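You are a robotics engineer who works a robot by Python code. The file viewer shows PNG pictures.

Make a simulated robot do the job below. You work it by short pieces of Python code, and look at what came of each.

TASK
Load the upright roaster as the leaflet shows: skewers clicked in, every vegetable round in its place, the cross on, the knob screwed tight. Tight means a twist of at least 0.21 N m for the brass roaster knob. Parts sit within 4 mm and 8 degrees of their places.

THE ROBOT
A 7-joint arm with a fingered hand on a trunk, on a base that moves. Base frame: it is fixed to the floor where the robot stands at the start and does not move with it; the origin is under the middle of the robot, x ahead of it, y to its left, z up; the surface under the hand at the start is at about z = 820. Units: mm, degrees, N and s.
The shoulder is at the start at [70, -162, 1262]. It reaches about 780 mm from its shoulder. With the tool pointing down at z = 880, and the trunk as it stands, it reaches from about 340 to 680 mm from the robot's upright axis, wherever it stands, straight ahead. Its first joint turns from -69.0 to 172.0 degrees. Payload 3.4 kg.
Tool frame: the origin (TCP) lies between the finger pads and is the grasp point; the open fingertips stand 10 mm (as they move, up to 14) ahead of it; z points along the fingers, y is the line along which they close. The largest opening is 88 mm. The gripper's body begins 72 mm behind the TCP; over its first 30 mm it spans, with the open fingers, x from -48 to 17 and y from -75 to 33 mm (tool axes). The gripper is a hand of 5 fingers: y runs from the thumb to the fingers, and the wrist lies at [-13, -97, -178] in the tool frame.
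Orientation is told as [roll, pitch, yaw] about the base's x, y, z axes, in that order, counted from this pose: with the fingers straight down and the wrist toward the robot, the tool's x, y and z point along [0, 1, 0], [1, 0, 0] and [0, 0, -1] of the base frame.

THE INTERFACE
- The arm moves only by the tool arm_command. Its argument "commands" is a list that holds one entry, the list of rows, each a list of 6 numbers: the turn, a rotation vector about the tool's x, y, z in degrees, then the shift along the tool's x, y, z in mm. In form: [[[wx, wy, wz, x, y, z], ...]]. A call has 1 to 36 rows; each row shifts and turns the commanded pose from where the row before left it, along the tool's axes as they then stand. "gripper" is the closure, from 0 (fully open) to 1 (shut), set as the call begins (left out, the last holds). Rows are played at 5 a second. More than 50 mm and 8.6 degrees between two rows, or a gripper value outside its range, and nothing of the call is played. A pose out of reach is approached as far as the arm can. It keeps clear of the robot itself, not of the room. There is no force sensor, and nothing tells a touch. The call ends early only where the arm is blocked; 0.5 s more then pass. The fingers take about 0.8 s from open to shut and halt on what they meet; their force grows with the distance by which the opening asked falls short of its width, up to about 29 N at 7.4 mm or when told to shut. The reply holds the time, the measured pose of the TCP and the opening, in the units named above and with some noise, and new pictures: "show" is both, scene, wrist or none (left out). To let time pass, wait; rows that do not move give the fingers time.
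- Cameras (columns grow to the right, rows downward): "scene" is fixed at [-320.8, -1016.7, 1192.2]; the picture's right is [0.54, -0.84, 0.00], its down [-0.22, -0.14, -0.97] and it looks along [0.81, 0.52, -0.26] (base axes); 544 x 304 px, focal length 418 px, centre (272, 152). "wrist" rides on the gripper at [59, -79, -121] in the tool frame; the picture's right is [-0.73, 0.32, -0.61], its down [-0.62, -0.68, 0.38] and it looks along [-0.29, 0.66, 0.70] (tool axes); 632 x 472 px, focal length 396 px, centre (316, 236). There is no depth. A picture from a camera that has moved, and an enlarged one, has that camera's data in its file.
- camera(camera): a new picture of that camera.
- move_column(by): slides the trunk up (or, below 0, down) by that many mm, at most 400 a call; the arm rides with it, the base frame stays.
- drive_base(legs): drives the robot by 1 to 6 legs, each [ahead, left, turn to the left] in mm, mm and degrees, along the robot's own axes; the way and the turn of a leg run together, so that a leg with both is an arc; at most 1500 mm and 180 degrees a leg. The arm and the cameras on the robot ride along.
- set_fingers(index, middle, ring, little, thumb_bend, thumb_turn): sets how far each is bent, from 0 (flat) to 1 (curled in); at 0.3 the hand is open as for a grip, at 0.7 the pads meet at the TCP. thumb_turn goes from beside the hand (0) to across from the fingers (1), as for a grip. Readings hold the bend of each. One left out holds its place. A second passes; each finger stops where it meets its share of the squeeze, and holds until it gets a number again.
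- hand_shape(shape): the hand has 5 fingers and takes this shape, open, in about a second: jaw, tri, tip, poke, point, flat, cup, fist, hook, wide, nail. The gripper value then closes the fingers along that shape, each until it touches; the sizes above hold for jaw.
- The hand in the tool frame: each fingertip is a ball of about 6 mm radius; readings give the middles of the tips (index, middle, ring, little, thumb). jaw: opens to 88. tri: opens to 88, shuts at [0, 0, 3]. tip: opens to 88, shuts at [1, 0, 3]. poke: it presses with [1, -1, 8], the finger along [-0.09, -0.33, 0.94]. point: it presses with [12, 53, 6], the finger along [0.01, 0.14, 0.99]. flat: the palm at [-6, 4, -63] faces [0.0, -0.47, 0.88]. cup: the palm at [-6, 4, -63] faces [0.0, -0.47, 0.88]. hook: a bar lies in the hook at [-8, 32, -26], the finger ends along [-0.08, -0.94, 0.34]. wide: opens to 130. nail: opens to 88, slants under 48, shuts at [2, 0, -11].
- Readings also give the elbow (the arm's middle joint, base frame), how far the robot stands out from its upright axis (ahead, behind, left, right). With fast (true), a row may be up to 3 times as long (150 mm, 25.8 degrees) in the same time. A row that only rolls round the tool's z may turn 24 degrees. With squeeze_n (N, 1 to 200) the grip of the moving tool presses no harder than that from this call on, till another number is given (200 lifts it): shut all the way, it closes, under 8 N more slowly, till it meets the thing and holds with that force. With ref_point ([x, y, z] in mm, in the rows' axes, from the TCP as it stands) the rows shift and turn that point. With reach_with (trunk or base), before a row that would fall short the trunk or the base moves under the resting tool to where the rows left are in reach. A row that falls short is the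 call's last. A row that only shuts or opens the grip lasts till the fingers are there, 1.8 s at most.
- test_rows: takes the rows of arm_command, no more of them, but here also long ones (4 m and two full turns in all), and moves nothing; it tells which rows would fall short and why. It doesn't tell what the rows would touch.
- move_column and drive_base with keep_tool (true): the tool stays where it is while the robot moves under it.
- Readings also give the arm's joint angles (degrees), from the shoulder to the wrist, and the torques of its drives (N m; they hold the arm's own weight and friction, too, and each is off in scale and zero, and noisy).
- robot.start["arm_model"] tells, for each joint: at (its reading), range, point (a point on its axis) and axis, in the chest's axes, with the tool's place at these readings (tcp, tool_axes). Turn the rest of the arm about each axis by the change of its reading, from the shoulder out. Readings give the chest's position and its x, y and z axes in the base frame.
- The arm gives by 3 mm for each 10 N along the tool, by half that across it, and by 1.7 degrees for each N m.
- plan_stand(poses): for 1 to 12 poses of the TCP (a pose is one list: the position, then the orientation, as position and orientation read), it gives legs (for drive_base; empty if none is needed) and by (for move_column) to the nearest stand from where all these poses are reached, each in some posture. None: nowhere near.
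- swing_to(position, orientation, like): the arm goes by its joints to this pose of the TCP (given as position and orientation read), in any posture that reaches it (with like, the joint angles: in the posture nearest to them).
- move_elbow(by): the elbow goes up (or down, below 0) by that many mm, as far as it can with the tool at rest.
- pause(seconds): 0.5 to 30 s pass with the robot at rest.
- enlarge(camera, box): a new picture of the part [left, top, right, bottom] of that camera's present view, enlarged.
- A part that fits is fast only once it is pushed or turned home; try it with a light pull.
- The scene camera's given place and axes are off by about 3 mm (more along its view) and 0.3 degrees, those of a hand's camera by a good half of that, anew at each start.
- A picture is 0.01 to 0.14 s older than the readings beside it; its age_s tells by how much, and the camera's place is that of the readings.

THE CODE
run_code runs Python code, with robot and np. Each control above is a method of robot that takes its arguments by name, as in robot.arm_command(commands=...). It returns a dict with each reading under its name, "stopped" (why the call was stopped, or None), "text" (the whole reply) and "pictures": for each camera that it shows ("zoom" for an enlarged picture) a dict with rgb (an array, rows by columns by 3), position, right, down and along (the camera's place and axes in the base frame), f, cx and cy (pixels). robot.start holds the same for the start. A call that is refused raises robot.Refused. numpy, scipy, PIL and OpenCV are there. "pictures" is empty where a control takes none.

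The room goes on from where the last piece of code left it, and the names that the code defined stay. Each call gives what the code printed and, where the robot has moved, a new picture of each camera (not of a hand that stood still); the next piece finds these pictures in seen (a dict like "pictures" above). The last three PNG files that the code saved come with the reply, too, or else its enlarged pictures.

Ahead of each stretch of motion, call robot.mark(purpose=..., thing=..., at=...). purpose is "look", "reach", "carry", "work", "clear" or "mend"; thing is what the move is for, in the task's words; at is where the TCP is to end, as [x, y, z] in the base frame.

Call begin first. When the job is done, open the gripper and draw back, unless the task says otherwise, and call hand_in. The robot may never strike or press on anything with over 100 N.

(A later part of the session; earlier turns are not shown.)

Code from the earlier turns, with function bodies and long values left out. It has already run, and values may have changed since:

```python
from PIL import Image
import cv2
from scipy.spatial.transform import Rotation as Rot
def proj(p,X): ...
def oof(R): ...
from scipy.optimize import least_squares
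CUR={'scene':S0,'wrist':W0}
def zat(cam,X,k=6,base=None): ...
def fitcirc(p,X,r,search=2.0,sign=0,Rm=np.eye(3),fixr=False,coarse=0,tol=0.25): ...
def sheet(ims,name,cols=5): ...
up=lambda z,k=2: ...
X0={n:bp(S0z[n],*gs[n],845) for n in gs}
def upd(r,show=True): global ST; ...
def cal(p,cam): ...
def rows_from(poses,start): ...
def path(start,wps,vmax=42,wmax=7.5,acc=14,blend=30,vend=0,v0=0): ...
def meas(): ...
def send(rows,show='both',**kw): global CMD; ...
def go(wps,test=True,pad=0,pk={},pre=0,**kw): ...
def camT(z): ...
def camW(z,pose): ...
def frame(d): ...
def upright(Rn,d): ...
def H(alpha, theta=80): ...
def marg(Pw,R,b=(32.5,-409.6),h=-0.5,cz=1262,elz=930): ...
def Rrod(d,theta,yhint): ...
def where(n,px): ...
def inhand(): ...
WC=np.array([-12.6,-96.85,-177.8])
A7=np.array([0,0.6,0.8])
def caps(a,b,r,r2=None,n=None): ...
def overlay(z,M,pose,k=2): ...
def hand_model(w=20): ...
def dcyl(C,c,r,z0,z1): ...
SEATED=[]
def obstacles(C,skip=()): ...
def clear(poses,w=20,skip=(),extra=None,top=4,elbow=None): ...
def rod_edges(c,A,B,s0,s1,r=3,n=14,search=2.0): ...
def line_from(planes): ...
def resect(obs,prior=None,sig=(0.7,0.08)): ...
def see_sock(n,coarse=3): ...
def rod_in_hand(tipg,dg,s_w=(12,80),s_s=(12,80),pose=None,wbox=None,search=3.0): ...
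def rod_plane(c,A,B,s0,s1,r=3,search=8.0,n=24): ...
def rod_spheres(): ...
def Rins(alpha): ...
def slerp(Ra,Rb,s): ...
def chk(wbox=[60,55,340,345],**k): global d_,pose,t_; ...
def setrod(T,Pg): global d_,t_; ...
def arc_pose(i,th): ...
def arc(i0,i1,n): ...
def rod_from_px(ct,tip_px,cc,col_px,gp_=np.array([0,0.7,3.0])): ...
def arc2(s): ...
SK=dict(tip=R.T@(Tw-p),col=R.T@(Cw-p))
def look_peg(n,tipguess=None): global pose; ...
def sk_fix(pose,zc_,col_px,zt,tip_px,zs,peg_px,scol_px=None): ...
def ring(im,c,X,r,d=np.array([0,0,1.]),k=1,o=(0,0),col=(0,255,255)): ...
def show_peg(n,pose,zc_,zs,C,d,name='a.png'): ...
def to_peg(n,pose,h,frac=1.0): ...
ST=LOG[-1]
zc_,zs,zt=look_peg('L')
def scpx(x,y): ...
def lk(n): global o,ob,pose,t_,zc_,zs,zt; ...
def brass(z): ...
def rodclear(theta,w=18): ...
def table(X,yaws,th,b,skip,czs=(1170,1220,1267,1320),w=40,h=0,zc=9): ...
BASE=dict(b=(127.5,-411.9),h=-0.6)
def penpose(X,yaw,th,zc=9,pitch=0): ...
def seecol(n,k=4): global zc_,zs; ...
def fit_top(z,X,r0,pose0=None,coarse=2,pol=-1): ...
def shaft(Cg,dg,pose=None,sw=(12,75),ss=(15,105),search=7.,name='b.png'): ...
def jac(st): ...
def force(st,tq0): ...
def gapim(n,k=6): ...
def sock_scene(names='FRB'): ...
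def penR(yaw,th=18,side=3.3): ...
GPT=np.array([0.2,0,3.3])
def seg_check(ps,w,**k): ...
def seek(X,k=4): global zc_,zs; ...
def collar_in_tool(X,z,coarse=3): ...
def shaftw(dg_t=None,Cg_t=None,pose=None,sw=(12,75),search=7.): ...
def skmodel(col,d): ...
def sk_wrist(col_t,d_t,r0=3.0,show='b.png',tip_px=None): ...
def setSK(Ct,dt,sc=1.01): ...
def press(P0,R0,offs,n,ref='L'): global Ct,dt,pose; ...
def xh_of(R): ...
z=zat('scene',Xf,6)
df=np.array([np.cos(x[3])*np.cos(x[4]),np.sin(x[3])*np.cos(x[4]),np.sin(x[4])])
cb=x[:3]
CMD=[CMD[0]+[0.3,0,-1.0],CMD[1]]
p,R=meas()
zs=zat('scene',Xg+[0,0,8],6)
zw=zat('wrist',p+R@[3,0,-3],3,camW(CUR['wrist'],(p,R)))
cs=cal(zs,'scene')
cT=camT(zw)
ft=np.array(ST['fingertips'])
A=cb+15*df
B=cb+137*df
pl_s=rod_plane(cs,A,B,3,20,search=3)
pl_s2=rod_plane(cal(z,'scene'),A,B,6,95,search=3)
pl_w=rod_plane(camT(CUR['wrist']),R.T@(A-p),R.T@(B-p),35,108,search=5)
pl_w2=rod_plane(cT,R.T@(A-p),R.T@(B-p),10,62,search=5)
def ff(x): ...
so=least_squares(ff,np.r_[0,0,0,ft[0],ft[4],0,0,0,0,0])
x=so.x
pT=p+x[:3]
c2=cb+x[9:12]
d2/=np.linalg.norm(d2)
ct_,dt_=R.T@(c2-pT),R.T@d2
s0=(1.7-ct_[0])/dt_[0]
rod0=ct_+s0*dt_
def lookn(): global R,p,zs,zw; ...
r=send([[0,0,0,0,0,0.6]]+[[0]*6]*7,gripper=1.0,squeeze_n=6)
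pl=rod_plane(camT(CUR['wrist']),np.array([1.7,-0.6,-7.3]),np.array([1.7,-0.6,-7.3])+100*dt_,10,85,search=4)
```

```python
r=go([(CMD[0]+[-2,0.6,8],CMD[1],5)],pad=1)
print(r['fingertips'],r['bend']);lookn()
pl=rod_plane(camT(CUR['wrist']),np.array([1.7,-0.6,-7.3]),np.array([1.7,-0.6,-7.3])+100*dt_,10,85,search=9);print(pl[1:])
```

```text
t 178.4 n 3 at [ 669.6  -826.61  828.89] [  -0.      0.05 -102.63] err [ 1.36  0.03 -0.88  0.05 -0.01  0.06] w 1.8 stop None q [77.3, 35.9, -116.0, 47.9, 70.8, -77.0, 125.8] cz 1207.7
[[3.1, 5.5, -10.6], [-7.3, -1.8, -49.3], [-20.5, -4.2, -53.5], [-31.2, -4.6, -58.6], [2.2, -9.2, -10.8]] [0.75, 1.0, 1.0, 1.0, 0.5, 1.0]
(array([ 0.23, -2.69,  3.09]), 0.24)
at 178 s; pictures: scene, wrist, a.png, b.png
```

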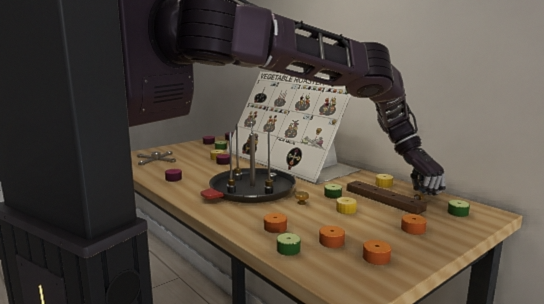

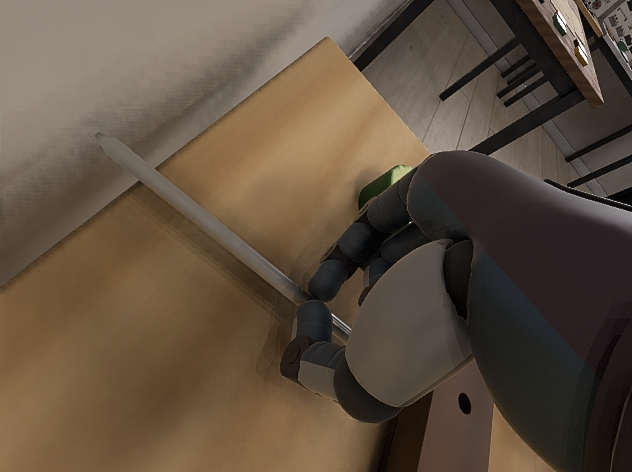

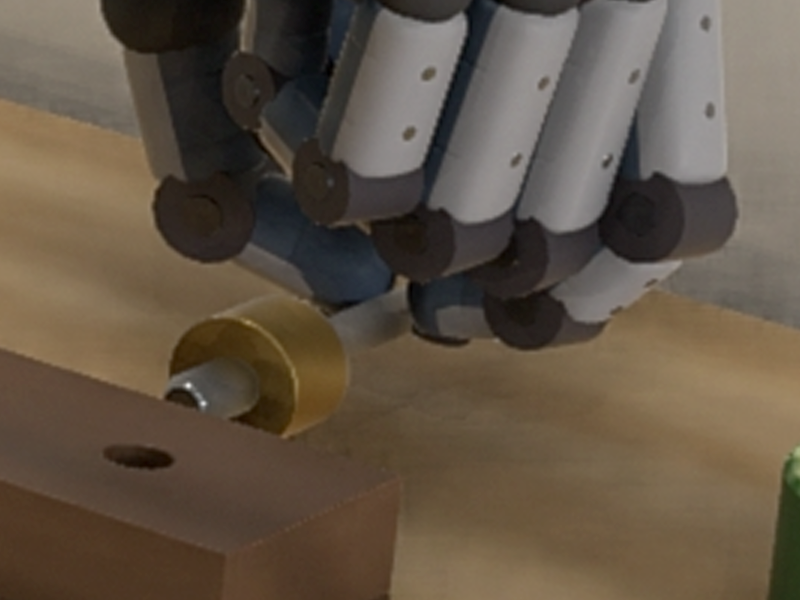

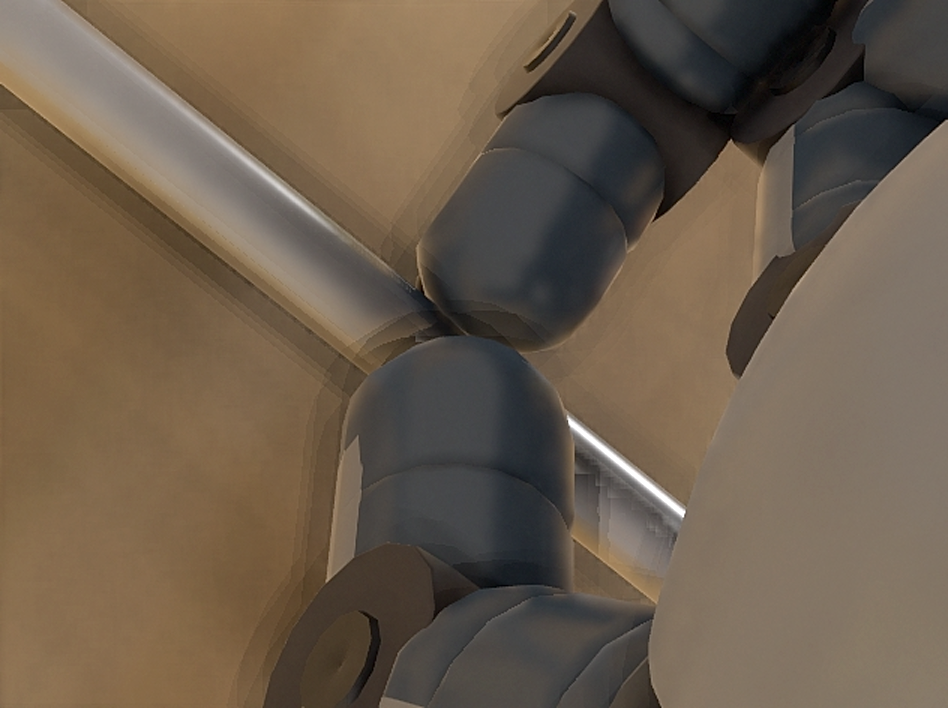

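```python
cs=cal(zs,'scene');o=(proj(cs,p+R@[1.5,0,-9])*3-[400,300]).astype(int).clip(0)
sp=lambda x,y:(o+np.array([x,y])+0.5)/3-0.5
def fit_nail(pl,obs,x0):
    def ff(x):
        c_=x[:3];d_=np.array([1,x[3],x[4]]);d_/=np.linalg.norm(d_);r=[]
        for s in(40,115):r.append([(pl[0][0]@(c_+s*d_)-pl[0][1])/0.15])
        for cam,s,px,sg in obs:r.append((proj(cam,(p+x[5:8]+R@(c_+s*d_)) if cam is not cTt else c_+s*d_)-px)/sg)
        g_=c_+d_*(2.6-c_[0])/d_[0];r.append((g_[1:]-[-1.8,-7.2])/0.7);r.append(x[5:8]/0.8)
        return np.concatenate(r)
    so=least_squares(ff,np.r_[x0,0,0,0]);x=so.x;d_=np.array([1,x[3],x[4]]);d_/=np.linalg.norm(d_)
    SK.update(col=x[:3],d=d_,tip=x[:3]+122*d_,peg=x[:3]-28*d_);print('col',x[:3],'d',d_,'dp',x[5:8],so.fun.round(1));return x
cTt=camT(CUR['wrist'])
x=fit_nail(pl,[(cs,-15,sp(233,378),0.8),(cs,-28,sp(183,399),0.8),(cTt,122,np.array([96,134.]),1.5)],np.r_[-26.5,-1,-8,0,0])
SEATED[:]=['L','F','R']
def nail_extra(): return skmodel(SK['col'],SK['d'])
def Bpose(al,lean,h):
    R0=upright(H(al,90),SK['d']);w=R0@WC;w[2]=0;w/=np.linalg.norm(w);ax=np.cross(w,[0,0,1])
    R_=Rot.from_rotvec(ax*np.radians(lean)).as_matrix()@R0
    return X0['B']+[0,0,h]-R_@SK['peg'],R_
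for al in(70,80,90,100,110,120):
    for lean in(0,4,7):
        P_,R_=Bpose(al,lean,-8);m=marg(P_,R_,cz=1207,**BASE)
        print(al,lean,round(m[0]),[(k,v[0],v[2]) for k,v in clear([(P_,R_)],6,top=3,elbow=m[2])])
```

```text
col [-27.13  -2.46  -8.49] d [1.   0.04 0.04] dp [ 0.22 -0.69  0.19] [ 0.1 -0.2 -0.   0.  -0.3  0.  -0.1 -0.4  0.7 -0.1  0.3 -0.9  0.2]
70 0 43 [('rim', -6.0, (-12, -60, -129)), ('knob', -0.9, (-12, -78, -153)), ('skR', 3.9, (-12, -47, -112))]
70 4 41 [('rim', 2.7, (-12, -60, -129)), ('skR', 5.7, (-12, -47, -112)), ('knob', 7.1, (-12, -78, -153))]
70 7 39 [('skR', 4.5, (-12, -47, -112)), ('rim', 9.4, (-12, -60, -129)), ('sockB', 13.8, (-32, 1, -36))]
80 0 48 [('knob', -13.6, (-12, -78, -153)), ('rim', -1.5, (-12, -60, -129)), ('table', 5.3, 'forearm')]
80 4 45 [('knob', -2.2, (-12, -78, -153)), ('rim', 5.7, (-12, -60, -129)), ('sockB', 13.7, (-32, 1, -36))]
80 7 43 [('knob', 6.3, (-12, -78, -153)), ('rim', 8.9, (-36, 17, -66)), ('sockB', 13.8, (-32, 1, -36))]
90 0 41 [('knob', -13.6, (-12, -78, -153)), ('rim', 1.5, (-26, -32, -92)), ('table', 5.3, 'forearm')]
90 4 46 [('knob', -2.9, 'forearm'), ('rim', 6.2, (-36, 17, -66)), ('sockB', 13.7, (-32, 1, -36))]
90 7 49 [('knob', 5.8, 'forearm'), ('rim', 8.2, (-36, 17, -66)), ('sockB', 13.8, (-32, 1, -36))]
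100 0 33 [('knob', -4.2, (-12, -78, -153)), ('ym', 1.2, 'forearm'), ('gm', 1.6, (-12, -78, -153))]
100 4 37 [('knob', 4.6, (-12, -78, -153)), ('rim', 6.4, (-35, 16, -57)), ('gm', 9.7, (-12, -78, -153))]
100 7 41 [('rim', 8.1, (-35, 16, -57)), ('knob', 11.7, (-12, -78, -153)), ('sockB', 13.8, (-32, 1, -36))]
110 0 25 [('gm', -17.4, 'forearm'), ('rim', 4.2, (-35, 16, -57)), ('ym', 5.0, 'forearm')]
110 4 29 [('gm', -4.9, 'forearm'), ('rim', 6.4, (-35, 16, -57)), ('ym', 7.6, 'forearm')]
110 7 32 [('gm', 4.7, 'forearm'), ('rim', 8.0, (-35, 16, -53)), ('sockB', 13.8, (-32, 1, -36))]
120 0 16 [('gm', -19.2, 'forearm'), ('rim', 4.3, (-35, 16, -53)), ('ym', 4.3, 'forearm')]
120 4 19 [('gm', -5.8, 'forearm'), ('rim', 6.4, (-35, 16, -53)), ('sockB', 13.7, (-32, 1, -36))]
120 7 23 [('gm', 4.2, 'forearm'), ('rim', 7.8, (-35, 16, -53)), ('sockB', 13.8, (-32, 1, -36))]
at 178 s; pictures: none, as the robot has not moved
```

```python
PB,RB=Bpose(99,5.5,22);R0_=CMD[1].copy();print(PB,oof(RB),np.degrees(Rot.from_matrix(RB@R0_.T).as_rotvec()))
wps=[(CMD[0]+[-10,5,36],R0_,12,15),(np.array([650,-740,925.]),slerp(R0_,RB,0.33),None,60),(np.array([615,-590,950.]),slerp(R0_,RB,0.85),None,50),(PB+[6,-35,14],RB,None,20),(PB,RB,12)]
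pk=dict(vmax=30,wmax=6,acc=8)
ps=path(CMD,wps,**pk);seg_check(ps[2:],6,top=6,extra=nail_extra())
ms=[marg(a,b,cz=1207,**BASE) for a,b in ps[::3]]
for m in ms:print(m[1].round(),m[2].round())
t=robot.test_rows(commands=[rows_from(ps,CMD)]);print(t['text'])
```

```text
[ 575.67 -434.77  920.95] [87.52  0.39  9.03] [ 68.62 -72.62  86.16]
n 28 margin [17, 15, 15, 21, 29, 38, 37, 38, 40, 44, 45, 42, 41, 43]
[('wall', (9.2, 0, (94, 2, -3))), ('sockB', (17.6, 27, (-55, -3, -9))), ('rackbar', (21.2, 0, (-37, -2, -8))), ('table', (26.5, 0, (-7, 9, 3))), ('knob', (34.9, 27, (-12, -78, -153))), ('floor', (35.4, 27, (-55, -3, -9)))]
[  78.   -4.  117.   50. -142.  -47.   81.] [ 498. -579. 1132.]
[  89.   -7.  127.   65. -149.  -38.   77.] [ 506. -560. 1187.]
[  99.   52. -132.   86.   70.  -64.  136.] [ 402. -803. 1223.]
[  92.   65. -115.   98.   60.  -58.  130.] [ 348. -842. 1202.]
[  85.   72. -107.  105.   57.  -43.  124.] [ 312. -859. 1189.]
[  80.   75. -106.  107.   57.  -23.  117.] [ 295. -864. 1182.]
[  70.   75. -102.  104.  112.   -5.   54.] [ 294. -863. 1166.]
[ 10.  54. -21.  98. 113. -33.  28.] [ 253. -816. 1026.]
[  9.  39. -20.  96. 119. -39.   9.] [ 258. -761.  970.]
[ 10.  33. -26.  95. 122. -38.   0.] [ 265. -730.  950.]
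every row is in reach
fingertips at the last pose, as now bent (base frame): [[582.0, -444.0, 924.0], [581.0, -483.0, 916.0], [580.0, -489.0, 902.0], [580.0, -495.0, 892.0], [568.0, -446.0, 923.0]]
at 178 s; pictures: scene, wrist
```

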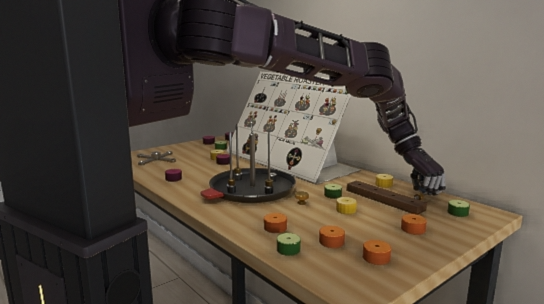

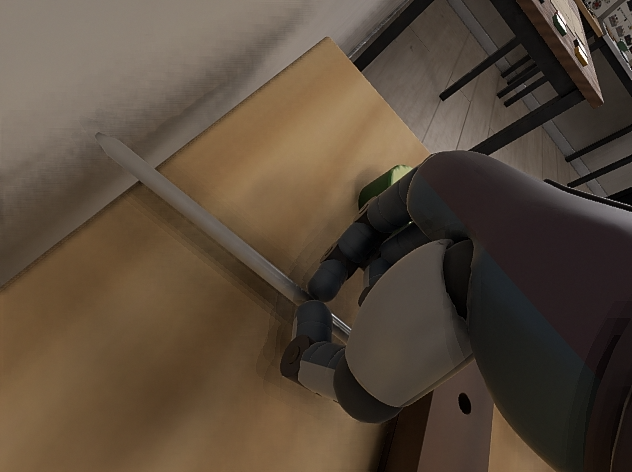

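```python
robot.mark(purpose='carry',thing='fallen skewer',at=PB.round().tolist())
wps=[(CMD[0]+[-10,5,36],R0_,12,15),(np.array([650,-740,925.]),slerp(R0_,RB,0.33),None,60),(np.array([615,-590,950.]),slerp(R0_,RB,0.82),None,50),(PB+[12,-50,18],RB,None,20)]
r=go(wps,pk=pk)
if r:
    print(r['fingertips'],r['elbow']);p,R=meas()
    zs=zat('scene',p+R@(SK['col']+40*SK['d']),4);im=up(zs,2);cs=cal(zs,'scene')
    for k in('peg','col','tip'):cv2.drawMarker(im,tuple(int(v) for v in proj(cs,p+R@SK[k])*2),(0,255,255),0,9)
    Image.fromarray(im).save('a.png')
```

```text
t 184.3 n 28 at [ 586.91 -485.19  939.82] [87.5   0.41  9.23] err [-0.77 -0.42  0.88 -0.02  0.01  0.2 ] w 1.1 stop None q [64.4, 53.6, -110.7, 93.4, 48.0, 38.2, 104.0] cz 1207.2
[[3.1, 5.5, -10.6], [-7.3, -1.8, -49.3], [-20.6, -3.1, -55.0], [-31.2, -4.6, -58.6], [1.8, -7.5, -11.7]] [370.2, -811.5, 1109.0]
at 184 s; pictures: scene, wrist, a.png
```

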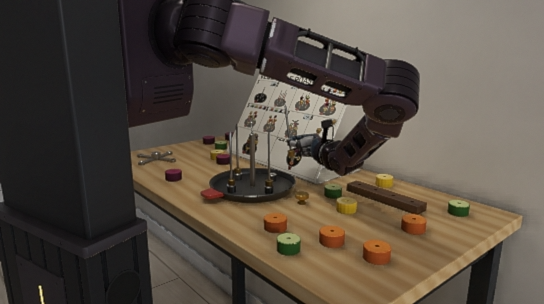

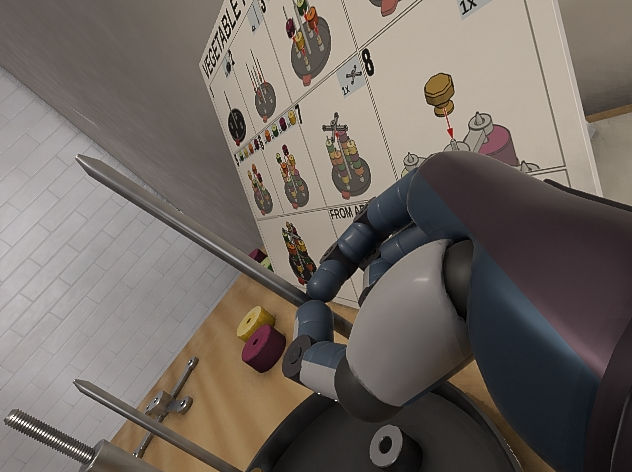

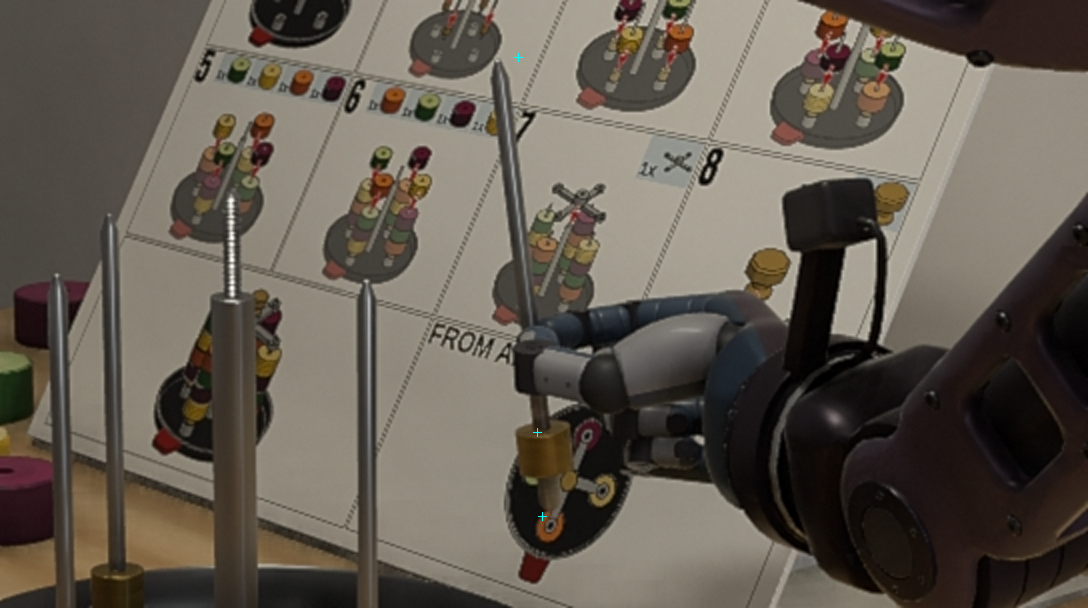

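```python
def fit_two(pose,tipw,sw=(40,112),ss=((2,16),(45,112)),colpx=None,x0=None):
    """held skewer from shaft edges in both cameras and its tip in the hand camera"""
    p,R=pose;cT=camT(CUR['wrist']);c0,d0=(SK['col'],SK['d']) if x0 is None else x0
    plw=rod_plane(cT,c0,c0+122*d0,*sw,search=8)
    z_=zat('scene',p+R@(c0+45*d0),5);cs=cal(z_,'scene')
    pls=rod_plane(cs,p+R@c0,p+R@(c0+122*d0),*ss[1],search=9);print(plw[1:],pls[1:])
    zt=zat('wrist',c0+118*d0,4,cT)
    def ff(x):
        c_=x[:3];d_=d0+frame(d0)[:,:2]@x[3:5];d_/=np.linalg.norm(d_);r=[]
        for s in sw:r.append([(plw[0][0]@(c_+s*d_)-plw[0][1])/0.15])
        for s in ss[1]:r.append([(pls[0][0]@(p+R@(c_+s*d_))-pls[0][1])/0.2])
        r.append((proj(cT,c_+122*d_)-tipw)/1.0)
        return np.concatenate(r)
    so=least_squares(ff,np.r_[c0,0,0]);x=so.x;d_=d0+frame(d0)[:,:2]@x[3:5];d_/=np.linalg.norm(d_)
    SK.update(col=x[:3],d=d_,tip=x[:3]+122*d_,peg=x[:3]-28*d_);print('col',x[:3],'d',d_,'tilt',np.degrees((R@d_)[:2]),'at pinch',x[:3]+d_*(2.6-x[0])/d_[0],so.fun.round(1))
    z2=zat('scene',p+R@(x[:3]-14*d_),6);c2=cal(z2,'scene');o=(proj(c2,p+R@(x[:3]-14*d_))*3-[300,236]).astype(int).clip(0);im=up(z2,3)[o[1]:o[1]+472,o[0]:o[0]+600].copy();im=np.clip(im.astype(float)**0.8*3.4,0,255).astype(np.uint8)
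    for s,r_ in((0,9),(-15,9),(-28,2.3)):ring(im,c2,p+R@(x[:3]+s*d_),r_,R@d_,3,o)
    it=zt['rgb'].copy();ring(it,camT(zt),x[:3]+122*d_,1.2,d_);sheet([im,it],'a.png')
obB,tB=see_sock('B');pose=resect([obB])
d0=SK['d']+np.array([0,-0.06,0.06]);d0/=np.linalg.norm(d0)
fit_two(pose,np.array([77.,157.5]),x0=(np.array([2.6,-1.5,-7.3])-29.7*d0,d0))
```

```text
resect [ 0.12  1.05  1.17  0.03  0.   -0.  ] res [-0.35 -0.15]
(array([0.06, 1.34, 3.  ]), 0.28) (array([-0.28, -1.2 ,  2.82]), 0.26)
col [-28.31   0.66  -9.41] d [ 1.   -0.06  0.07] tilt [-4.25  5.74] at pinch [ 2.6  -1.34 -7.31] [ 0.1 -0.4 -0.   0.   0.4 -0.6]
at 184 s; pictures: a.png
```

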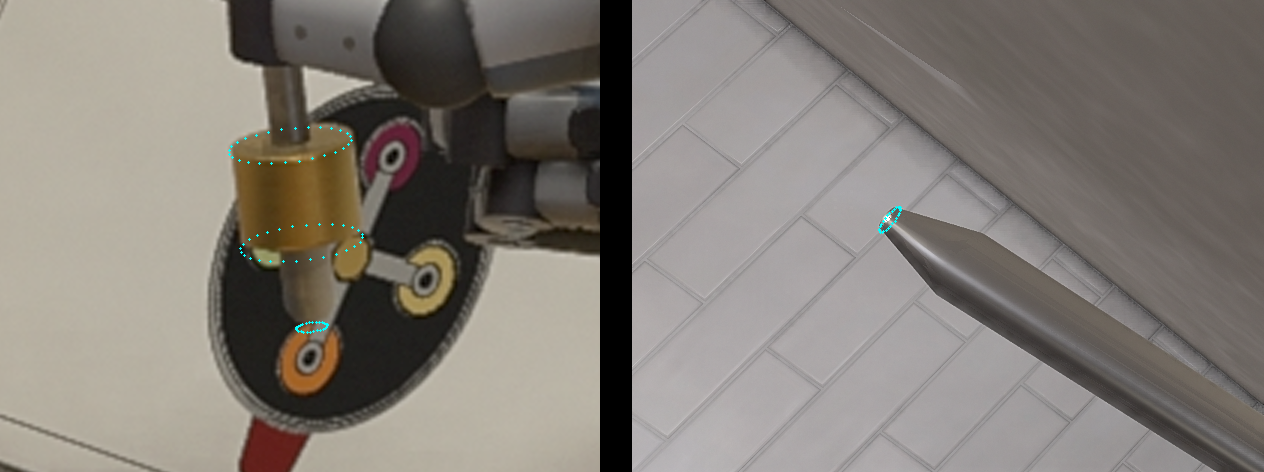

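```python
p,R=pose
z_=zat('scene',p+R@WC+[0,30,-20],4);c_=cal(z_,'scene');im=np.clip(up(z_,2).astype(float)**0.75*4.5,0,255).astype(np.uint8)
for X,r_ in((WC,41),(WC+A7*60,35),(WC+A7*82,29)):
    W=p+R@X;u=proj(c_,W)*2;k=c_['f']*2/np.linalg.norm(W-c_['position']);cv2.circle(im,(int(u[0]),int(u[1])),int(r_*k),(0,255,255),1)
Image.fromarray(im).save('a.png')
for al in(95,100,105):
    for lean in(2,4,6):
        P_,R_=Bpose(al,lean,-5);print(al,lean,oof(R_),[(k,v[0],v[2]) for k,v in clear([(P_,R_)],6,top=3,elbow=np.array(ST['elbow'])-[0,0,40])])
```

```text
95 2 [92.14  4.66  5.  ] [('knob', 1.3, (-12, -78, -153)), ('rim', 5.8, (-36, 17, -66)), ('sockB', 14.6, (-33, 6, -36))]
95 4 [90.38  5.62  4.84] [('knob', 6.8, (-12, -78, -153)), ('rim', 7.2, (-36, 17, -66)), ('sockB', 14.7, (-33, 6, -36))]
95 6 [88.62  6.58  4.65] [('rim', 8.6, (-36, 17, -66)), ('knob', 12.4, (-12, -78, -153)), ('sockB', 14.9, (-34, 10, -36))]
100 2 [92.14  4.66 10.  ] [('rim', 5.9, (-36, 17, -66)), ('knob', 6.1, (-12, -78, -153)), ('ym', 12.6, 'forearm')]
100 4 [90.38  5.62  9.84] [('rim', 7.2, (-36, 17, -66)), ('knob', 11.1, (-12, -78, -153)), ('sockB', 14.7, (-33, 6, -36))]
100 6 [88.62  6.58  9.65] [('rim', 8.6, (-36, 17, -66)), ('sockB', 14.9, (-34, 10, -36)), ('knob', 16.1, (-12, -78, -153))]
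105 2 [92.14  4.66 15.  ] [('gm', 4.8, 'forearm'), ('rim', 6.1, (-35, 16, -61)), ('ym', 11.6, 'forearm')]
105 4 [90.38  5.62 14.84] [('rim', 7.4, (-35, 16, -61)), ('gm', 10.3, 'forearm'), ('sockB', 14.7, (-33, 6, -36))]
105 6 [88.62  6.58 14.65] [('rim', 8.6, (-35, 16, -61)), ('sockB', 14.9, (-34, 10, -36)), ('gm', 15.8, (-12, -78, -153))]
at 184 s; pictures: a.png
```

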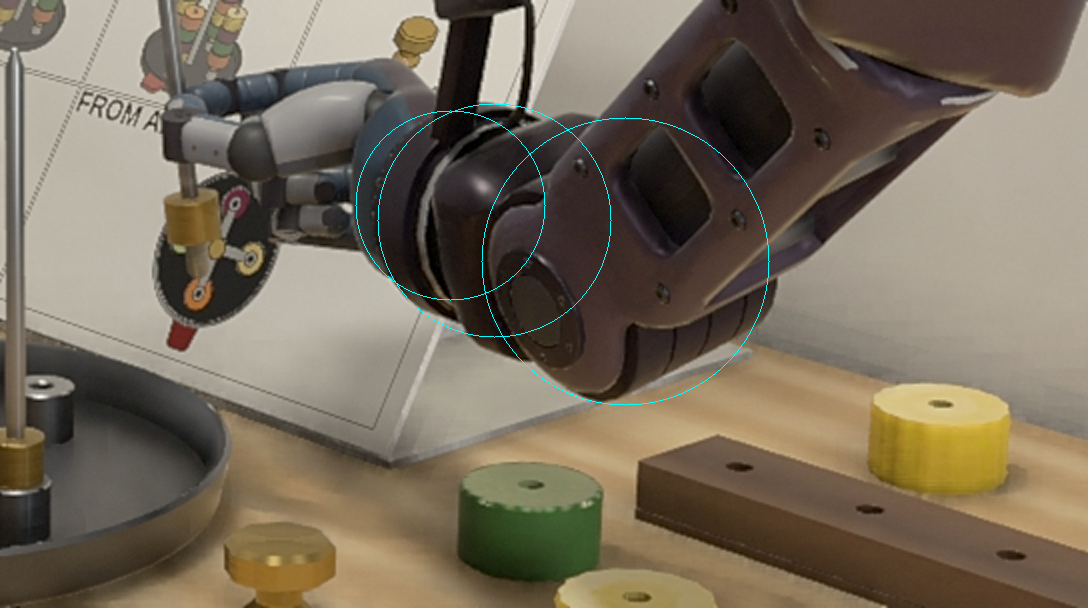

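```python
def cmd_for(P_,R_,pose): return CMD[0]+(P_-pose[0]),(R_@pose[1].T)@CMD[1]
Pc,Rc_=cmd_for(*Bpose(100,4,6),pose)
wps=[(Pc+[2,-10,12],Rc_,None,12),(Pc,Rc_,10)]
r=go(wps,pk=dict(vmax=22,wmax=4,acc=7))
if r:
    print(r['fingertips'],r['elbow'])
    zt=zat('wrist',SK['tip'],6,camT(CUR['wrist']));print(proj(camT(zt),SK['tip']));Image.fromarray(zt['rgb']).save('b.png')
    seek(X0['B']+[0,0,10])
```

```text
t 185.9 n 6 at [ 573.57 -435.88  904.66] [90.59  5.58  9.8 ] err [-1.93  0.7   0.12  0.24 -0.    0.14] w 1.2 stop None q [58.2, 45.9, -109.4, 90.8, 54.0, 36.5, 100.1] cz 1208.6
[[3.1, 5.5, -10.6], [-7.3, -1.8, -49.3], [-20.6, -3.1, -55.0], [-31.2, -4.6, -58.6], [1.8, -7.5, -11.7]] [389.8, -778.9, 1074.6]
[315.47 235.11]
at 186 s; pictures: scene, wrist, b.png, a.png
```

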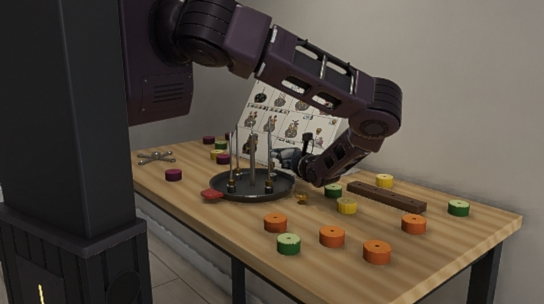

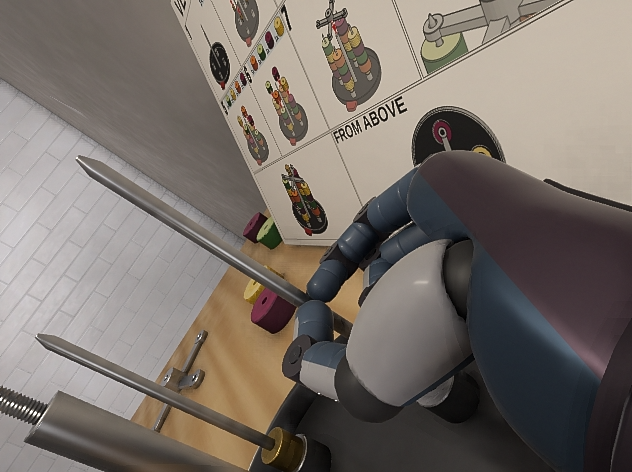

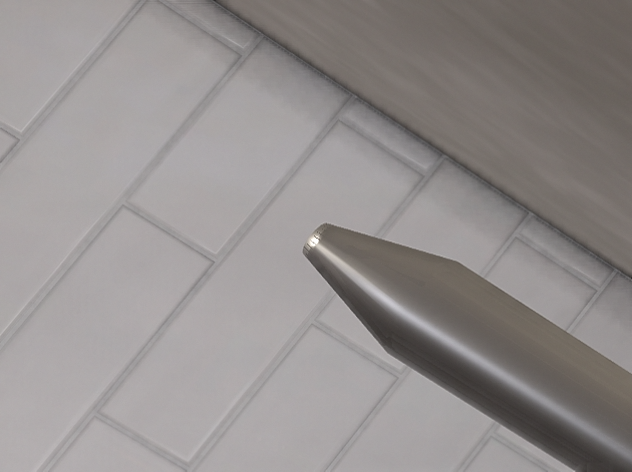

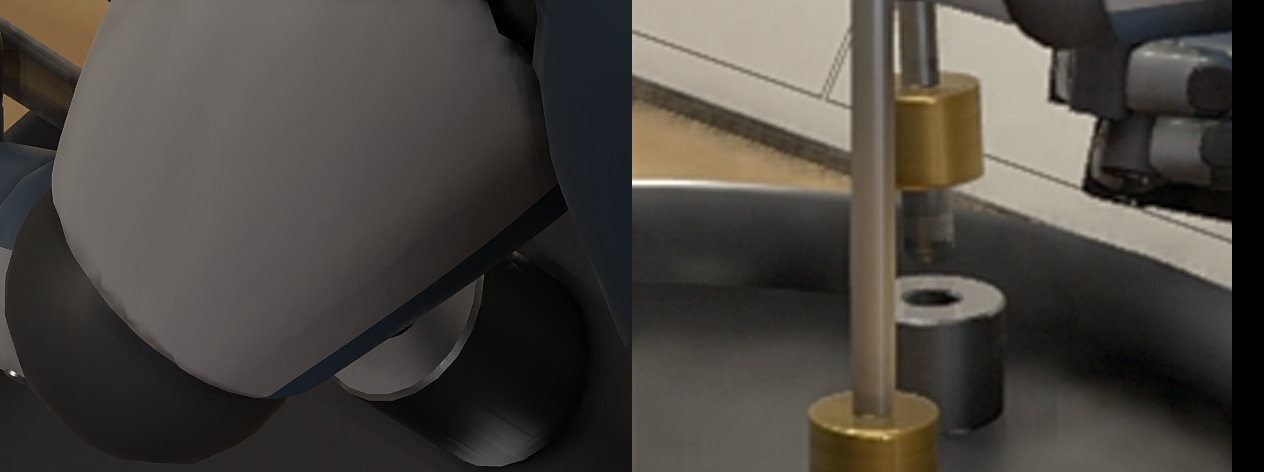

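```python
obB,tB=see_sock('B',coarse=2);obL,tL=see_sock('L',coarse=2)
XL=X0['L']+[0,0,15.1+121.3];zl=zat('wrist',XL,6,cal(CUR['wrist'],'wrist'))
im=zl['rgb'].copy();cv2.drawMarker(im,tuple(int(v) for v in proj(camW(zl,meas()),XL)),(0,255,255),0,9)
sheet([im,np.vstack([tB,tL])],'a.png')
pose=resect([obB,obL]);p,R=pose;print('peg-B',p+R@SK['peg']-X0['B'],'tilt',np.degrees((R@SK['d'])[:2]))
p_,R_=meas();print('by readings',p_+R_@SK['peg']-X0['B'],proj(camW(zl,pose),XL))
```

```text
resect [ 0.24  1.72 -0.55 -0.14 -0.07  0.11] res [-2.59 -1.33 11.96  2.37]
peg-B [-0.94  1.86  3.5 ] tilt [1.21 3.71]
by readings [-1.27  0.29  4.02] [195.06 241.37]
at 186 s; pictures: a.png
```

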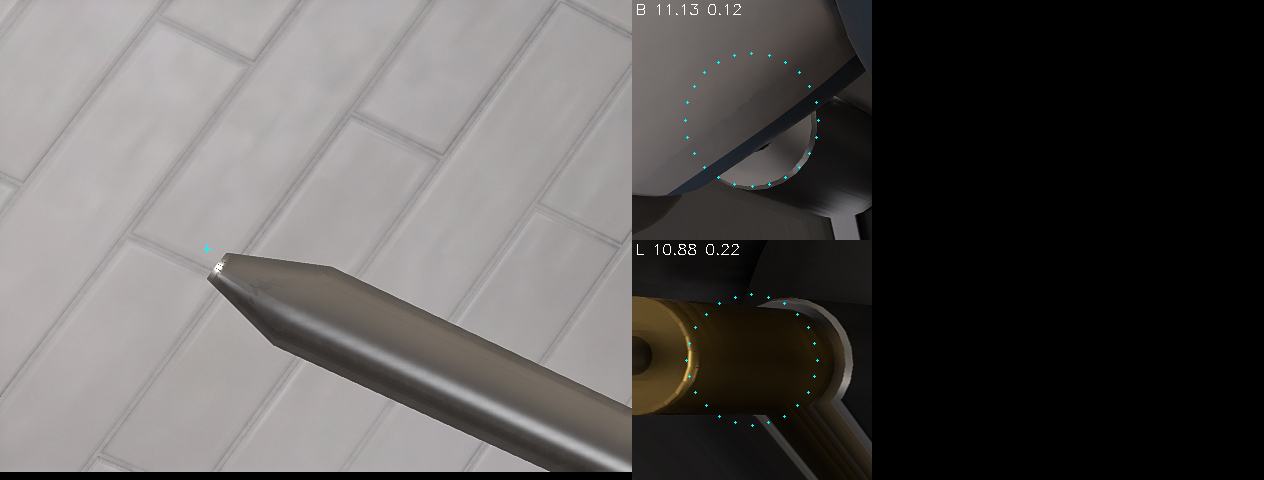

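```python
zB_=obB[0];zc=cal(zB_,'wrist');c,r_,e=fitcirc(zc,X0['B'],10.85,1.2,-1,coarse=2,fixr=True);obB=(zB_,proj(zc,c),X0['B'],2.5)
pose=resect([obB,(zl,np.array([218,266.]),XL,5)]);p,R=pose;pe=p+R@(SK['peg']+1.0*SK['d']);print('peg-B',pe-X0['B'])
cs=cal(zs,'scene');o=(proj(cs,X0['B']+[0,0,10])*3-[300,236]).astype(int).clip(0)
print('pred peg',proj(cs,pe)*3-o+[632,0],'hole',proj(cs,X0['B'])*3-o+[632,0],'seen peg (929,261) hole (932,297)')
```

```text
resect [ 0.32  0.65  1.01  0.02  0.04 -0.02] res [-0.39  0.37  0.04 -1.13]
peg-B [-0.97  1.02  6.02]
pred peg [923.68 262.61] hole [932.9  300.24] seen peg (929,261) hole (932,297)
at 186 s; pictures: none, as the robot has not moved
```

```python
TQ1=np.array(ST['joint torques']);P0=CMD[0].copy()
r=send(rows_from([(P0+np.array(a),CMD[1]) for a in((0.3,-0.2,-2),(0.4,-0.3,-5),(0.4,-0.4,-8),(0.3,-0.6,-10.5),(0.3,-0.7,-12))],CMD))
print(r['fingertips'],force(ST,TQ1)[0]);seek(X0['B']+[0,0,10])
z_=zat('scene',X0['knob']+[10,-25,15],4);Image.fromarray(np.clip(up(z_,2).astype(float)**0.75*4.5,0,255).astype(np.uint8)).save('b.png')
```

```text
t 187.2 n 5 at [ 574.15 -435.51  893.03] [90.56  5.69  9.86] err [-1.65  1.77  0.49  0.19  0.1   0.19] w 1.2 stop None q [57.1, 44.5, -109.7, 88.1, 53.3, 38.1, 100.7] cz 1208.6
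[[3.1, 5.5, -10.6], [-7.3, -1.8, -49.3], [-20.6, -3.1, -55.0], [-31.2, -4.6, -58.6], [1.8, -7.5, -11.7]] [-0.18 -0.31  0.07]
at 187 s; pictures: scene, wrist, a.png, b.png
```

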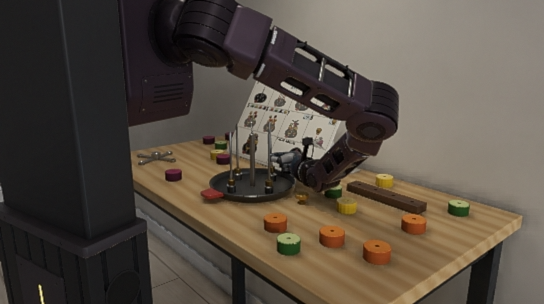

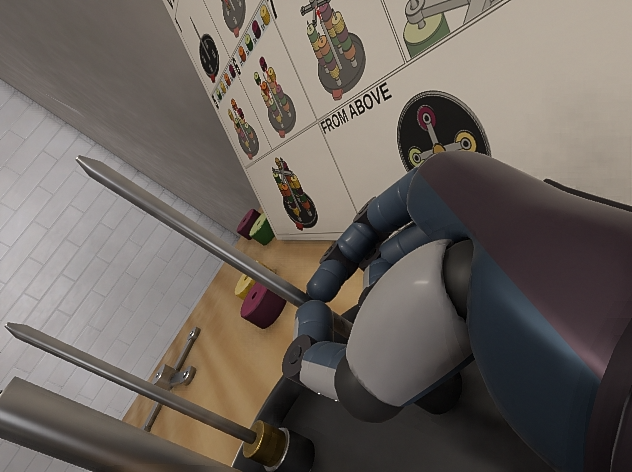

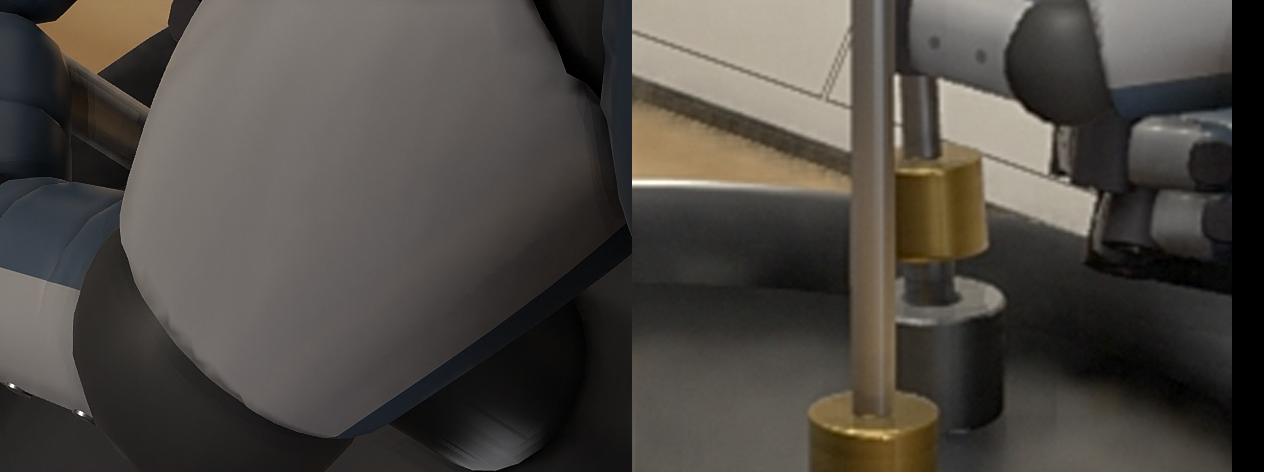

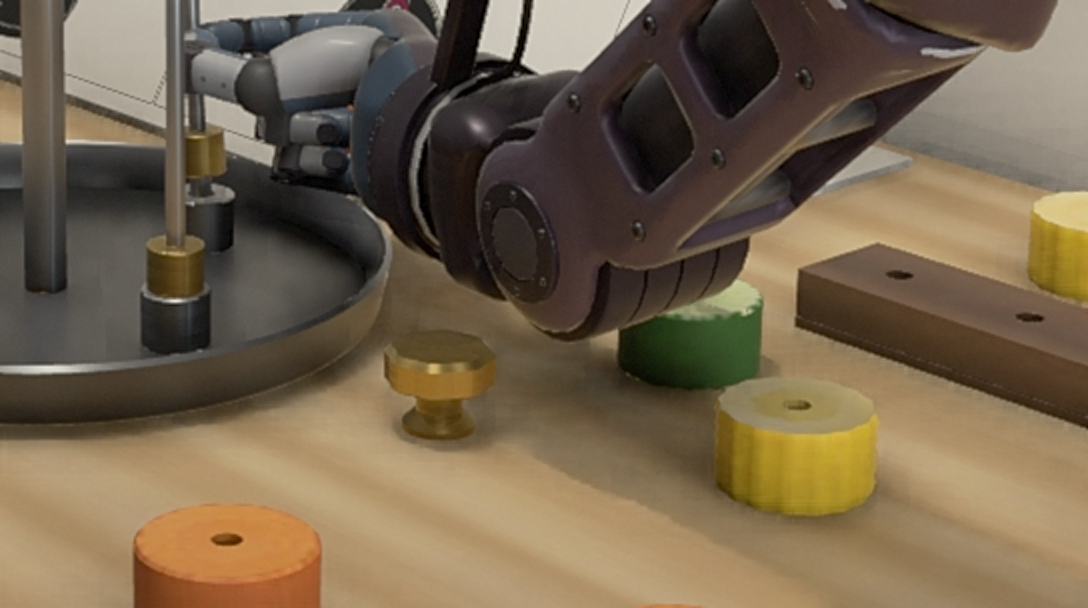

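```python
r=send(rows_from([(CMD[0]+[0,-0.3,-2.5],CMD[1])],CMD))
robot.mark(purpose='clear',thing='fallen skewer',at=[590,-480,905])
r=send([[0]*6]*2,gripper=0.8)
print(r['fingertips']);seek(X0['B']+[0,0,10])
```

```text
t 187.8 n 1 at [ 574.78 -436.06  892.05] [90.55  5.6   9.82] err [-1.02  1.53  2.01  0.19  0.01  0.16] w 1.2 stop None q [56.9, 44.3, -109.8, 87.6, 53.2, 38.4, 100.8] cz 1208.6
t 190.1 n 2 at [ 574.53 -436.77  891.5 ] [90.51  5.63  9.85] err [-1.26  0.81  1.45  0.15  0.03  0.19] w 18.2 stop None q [56.9, 44.3, -109.8, 87.4, 53.1, 38.5, 100.9] cz 1208.6
[[1.8, 14.9, -9.8], [-7.1, -3.2, -40.5], [-21.1, -6.5, -45.9], [-29.2, -7.1, -51.8], [0.7, -15.7, -10.8]]
at 190 s; pictures: scene, wrist, a.png
```

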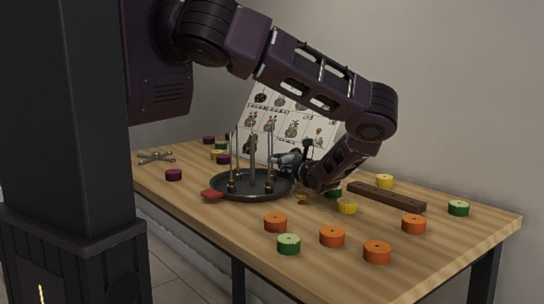

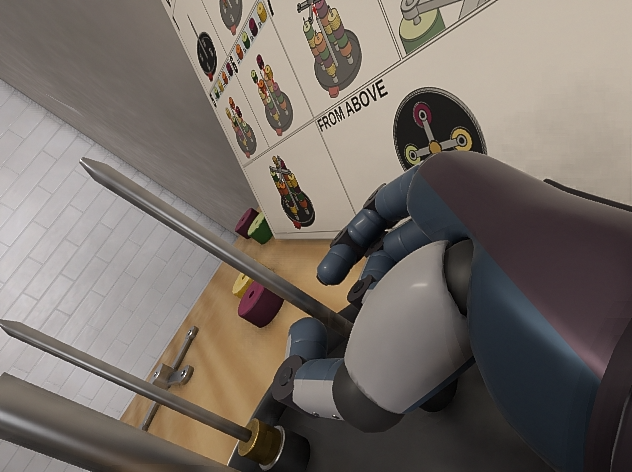

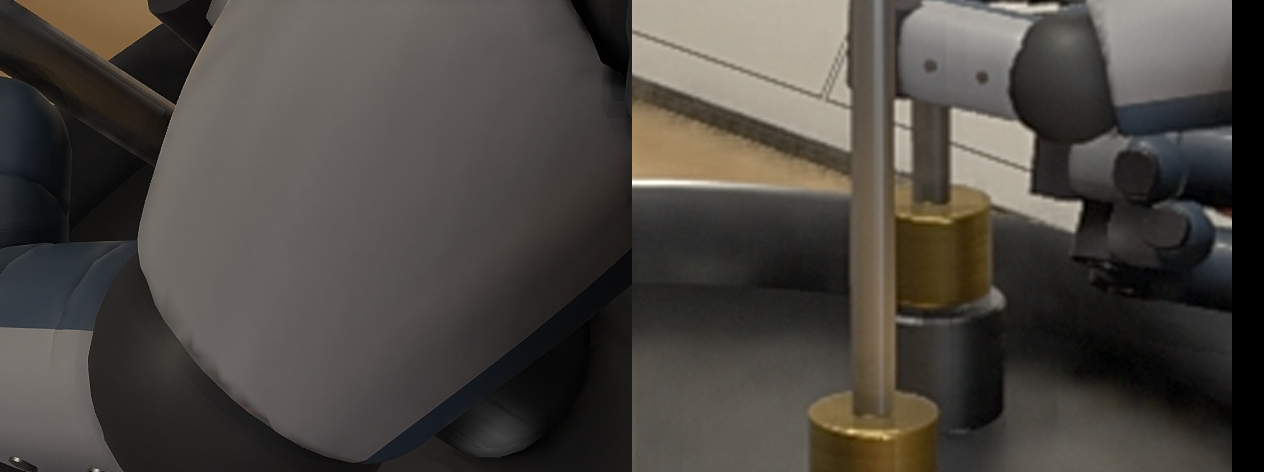

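```python
SEATED[:]=['L','F','R','B']
Rb=penR(35,16,3.8);Pb=X0['B']+[0,0,16.1-4.8]-Rb@GPT;xb=xh_of(Rb)
Pw=Pb-xb*40+[0,0,50]
wps=[(CMD[0]-CMD[1][:,2]*28+[0,0,10],CMD[1],None,12),(Pw+[-4,-8,8],slerp(CMD[1],Rb,0.6),None,25),(Pw,Rb)]
ps=path(CMD,wps);seg_check(ps,18,top=5);print(clear([(Pw,Rb)],88,top=4))
print(robot.test_rows(commands=[rows_from(ps,CMD)])['text'])
wp2=[(Pb-xb*14+[0,0,8],Rb,None,10),(Pb,Rb,10)]
print(clear(path([Pw,Rb],wp2),50,top=4))
```

```text
n 14 margin [38, 38, 44, 47, 42, 37, 34]
[('skB', (3.7, 0, (0, -15, 2))), ('rim', (4.5, 0, (-35, 16, -57))), ('knob', (11.0, 0, (-12, -78, -153))), ('gm', (12.1, 0, (-12, -78, -153))), ('ym', (12.3, 1, (-12, -96, -177)))]
[('leaflet', (43.4, 0, (-7, 50, 3))), ('skB', (43.7, 0, (8, 22, -64))), ('skR', (46.2, 0, (62, -85, -128))), ('rim', (56.7, 0, (0, -50, 2)))]
every row is in reach
fingertips at the last pose, as now bent (base frame): [[610.0, -473.0, 920.0], [603.0, -498.0, 945.0], [610.0, -512.0, 947.0], [615.0, -521.0, 950.0], [585.0, -491.0, 919.0]]
[('skR', (-6.3, 4, (62, -85, -128))), ('skB', (4.6, 4, (1, 3, -74))), ('rim', (15.9, 3, (-7, 31, 3))), ('sockB', (16.4, 4, (0, -31, 2)))]
at 190 s; pictures: scene, wrist
```

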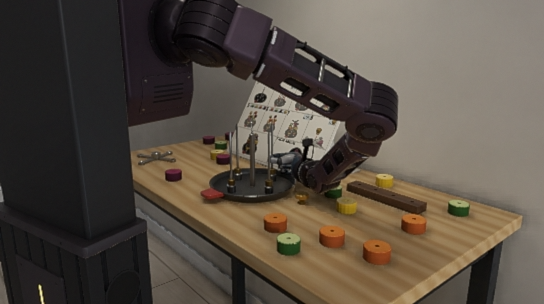

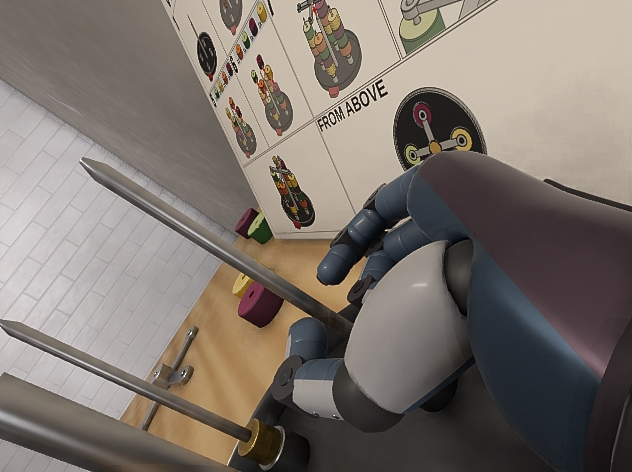

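```python
for yaw in(55,65,75,85):
    Rb=penR(yaw,17,3.8);Pb=X0['B']+[0,0,16.1-4.8]-Rb@GPT
    print(yaw,round(marg(Pb,Rb,cz=1208,**BASE)[0]),[(k,v[0],v[2]) for k,v in clear([(Pb,Rb)],36,top=4,skip=('skB','sockB'))])
Rb=penR(72,17,3.8);Pb=X0['B']+[0,0,16.1-4.8]-Rb@GPT;xb=xh_of(Rb)
Pw=Pb-xb*30+[0,0,60]
wps=[(CMD[0]-CMD[1][:,2]*28+[0,0,10],CMD[1],None,12),(Pw+[-4,-22,8],slerp(CMD[1],Rb,0.6),None,25),(Pw,Rb)]
ps=path(CMD,wps);seg_check(ps,18,top=7);print(clear([(Pw,Rb)],88,top=4))
print(robot.test_rows(commands=[rows_from(ps,CMD)])['text'])
wp2=[(Pb-xb*10+[0,0,12],Rb,None,10),(Pb,Rb,10)]
print(clear(path([Pw,Rb],wp2),50,top=4))
```

```text
55 45 [('skR', 4.8, (62, -85, -128)), ('floor', 22.2, (0, -24, 2)), ('rim', 25.0, (-7, 24, 3)), ('table', 28.2, (0, -24, 2))]
65 45 [('skR', 20.0, (62, -85, -128)), ('floor', 22.2, (0, -24, 2)), ('rim', 27.9, (-7, 26, -1)), ('table', 28.2, (0, -24, 2))]
75 40 [('floor', 22.2, (0, -24, 2)), ('table', 28.2, (0, -24, 2)), ('rim', 31.2, (-7, 26, -1)), ('skR', 35.5, (62, -85, -128))]
85 32 [('floor', 22.2, (0, -24, 2)), ('table', 28.2, (0, -24, 2)), ('rim', 30.5, (0, -27, -6)), ('leaflet', 44.5, (-12, -96, -177))]
n 16 margin [38, 34, 31, 29, 28, 29, 32, 36]
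[('skB', (3.6, 0, (0, -15, 2))), ('rim', (4.5, 0, (-35, 16, -57))), ('knob', (11.0, 0, (-12, -78, -153))), ('ym', (11.7, 1, (-12, -96, -177))), ('gm', (12.1, 0, (-12, -78, -153))), ('sockB', (19.2, 0, (-33, 6, -36))), ('floor', (20.9, 0, (-35, 16, -57)))]
[('skB', (35.5, 0, (8, 22, -64))), ('leaflet', (53.7, 0, (-35, 15, -36))), ('rim', (64.1, 0, (0, -50, 2))), ('sockB', (77.3, 0, (0, -50, 2)))]
every row is in reach
fingertips at the last pose, as now bent (base frame): [[609.0, -443.0, 930.0], [619.0, -467.0, 955.0], [633.0, -475.0, 956.0], [642.0, -479.0, 959.0], [599.0, -473.0, 929.0]]
[('skB', (5.9, 4, (1, 3, -74))), ('sockB', (16.4, 4, (0, -31, 2))), ('floor', (21.8, 4, (0, -31, 2))), ('rim', (27.1, 3, (-7, 31, 3)))]
at 190 s; pictures: scene, wrist
```

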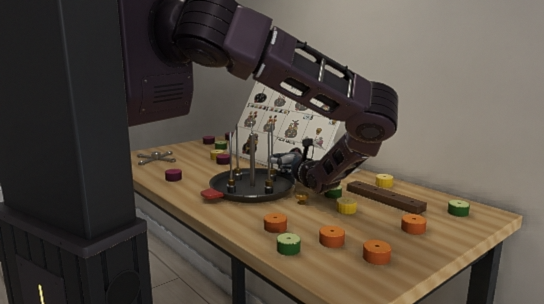

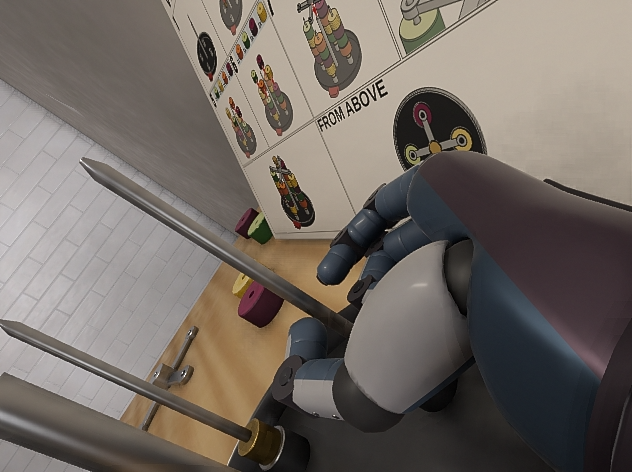

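```python
robot.mark(purpose='reach',thing='skewer',at=Pb.round().tolist())
r=go(wps)
if r:
    print(r['elbow']);r=upd(robot.hand_shape(shape='tri'))
    p_,R_=meas();OFF=CMD[0]-np.array(r['position'])*0.5-p_*0.5;print(OFF)
    OFF=np.clip(OFF,-1,1)
    r=go([(Pb-xb*10+[0,0,12]+OFF,Rb,None,10),(Pb+OFF,Rb,10)],gripper=0.6,pk=dict(acc=9))
    if r:
        seek(X0['B']+[0,0,11]);g,pose,t1=collar_in_tool(X0['B']+[0,0,16.1],zc_);sheet([t1],'b.png');print(r['fingertips'])
```

```text
t 193.6 n 16 at [ 604.05 -456.25  917.34] [17.   -3.89 72.09] err [ 0.61  0.26 -1.41  0.08 -0.03  0.1 ] w 18.2 stop None q [98.7, 31.0, -132.0, 86.8, -18.9, 33.5, 115.9] cz 1206.2
[469.2, -720.1, 1228.2]
t 194.5 pos [604.2, -455.8, 917.0] ori [17.1, -3.9, 72.1] w 78.1 stop None q [98.7, 31.0, -132.0, 86.8, -18.9, 33.5, 115.9] chest [129.4, -412.5, 1206.2]
[-0.66 -0.45  1.58]
t 196.3 n 6 at [ 574.53 -448.84  858.88] [17.03 -3.88 72.09] err [ 0.47 -0.58 -0.88  0.09  0.    0.1 ] w 35.5 stop None q [91.2, 30.7, -132.4, 89.2, -20.3, 25.6, 112.4] cz 1206.2
resect [-0.83  0.78  0.16 -0.   -0.    0.  ] res [-0.18 -0.24]
r 8.81 0.09 grip point in tool [-0.81  0.52  3.53] cmd-true [ 0.36 -0.2   0.72]
[[6.7, 24.7, 4.0], [-6.8, 23.2, 2.3], [-21.9, -6.0, -45.4], [-31.5, -7.1, -51.3], [0.3, -24.0, 1.7]]
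at 196 s; pictures: scene, wrist, a.png, b.png
```

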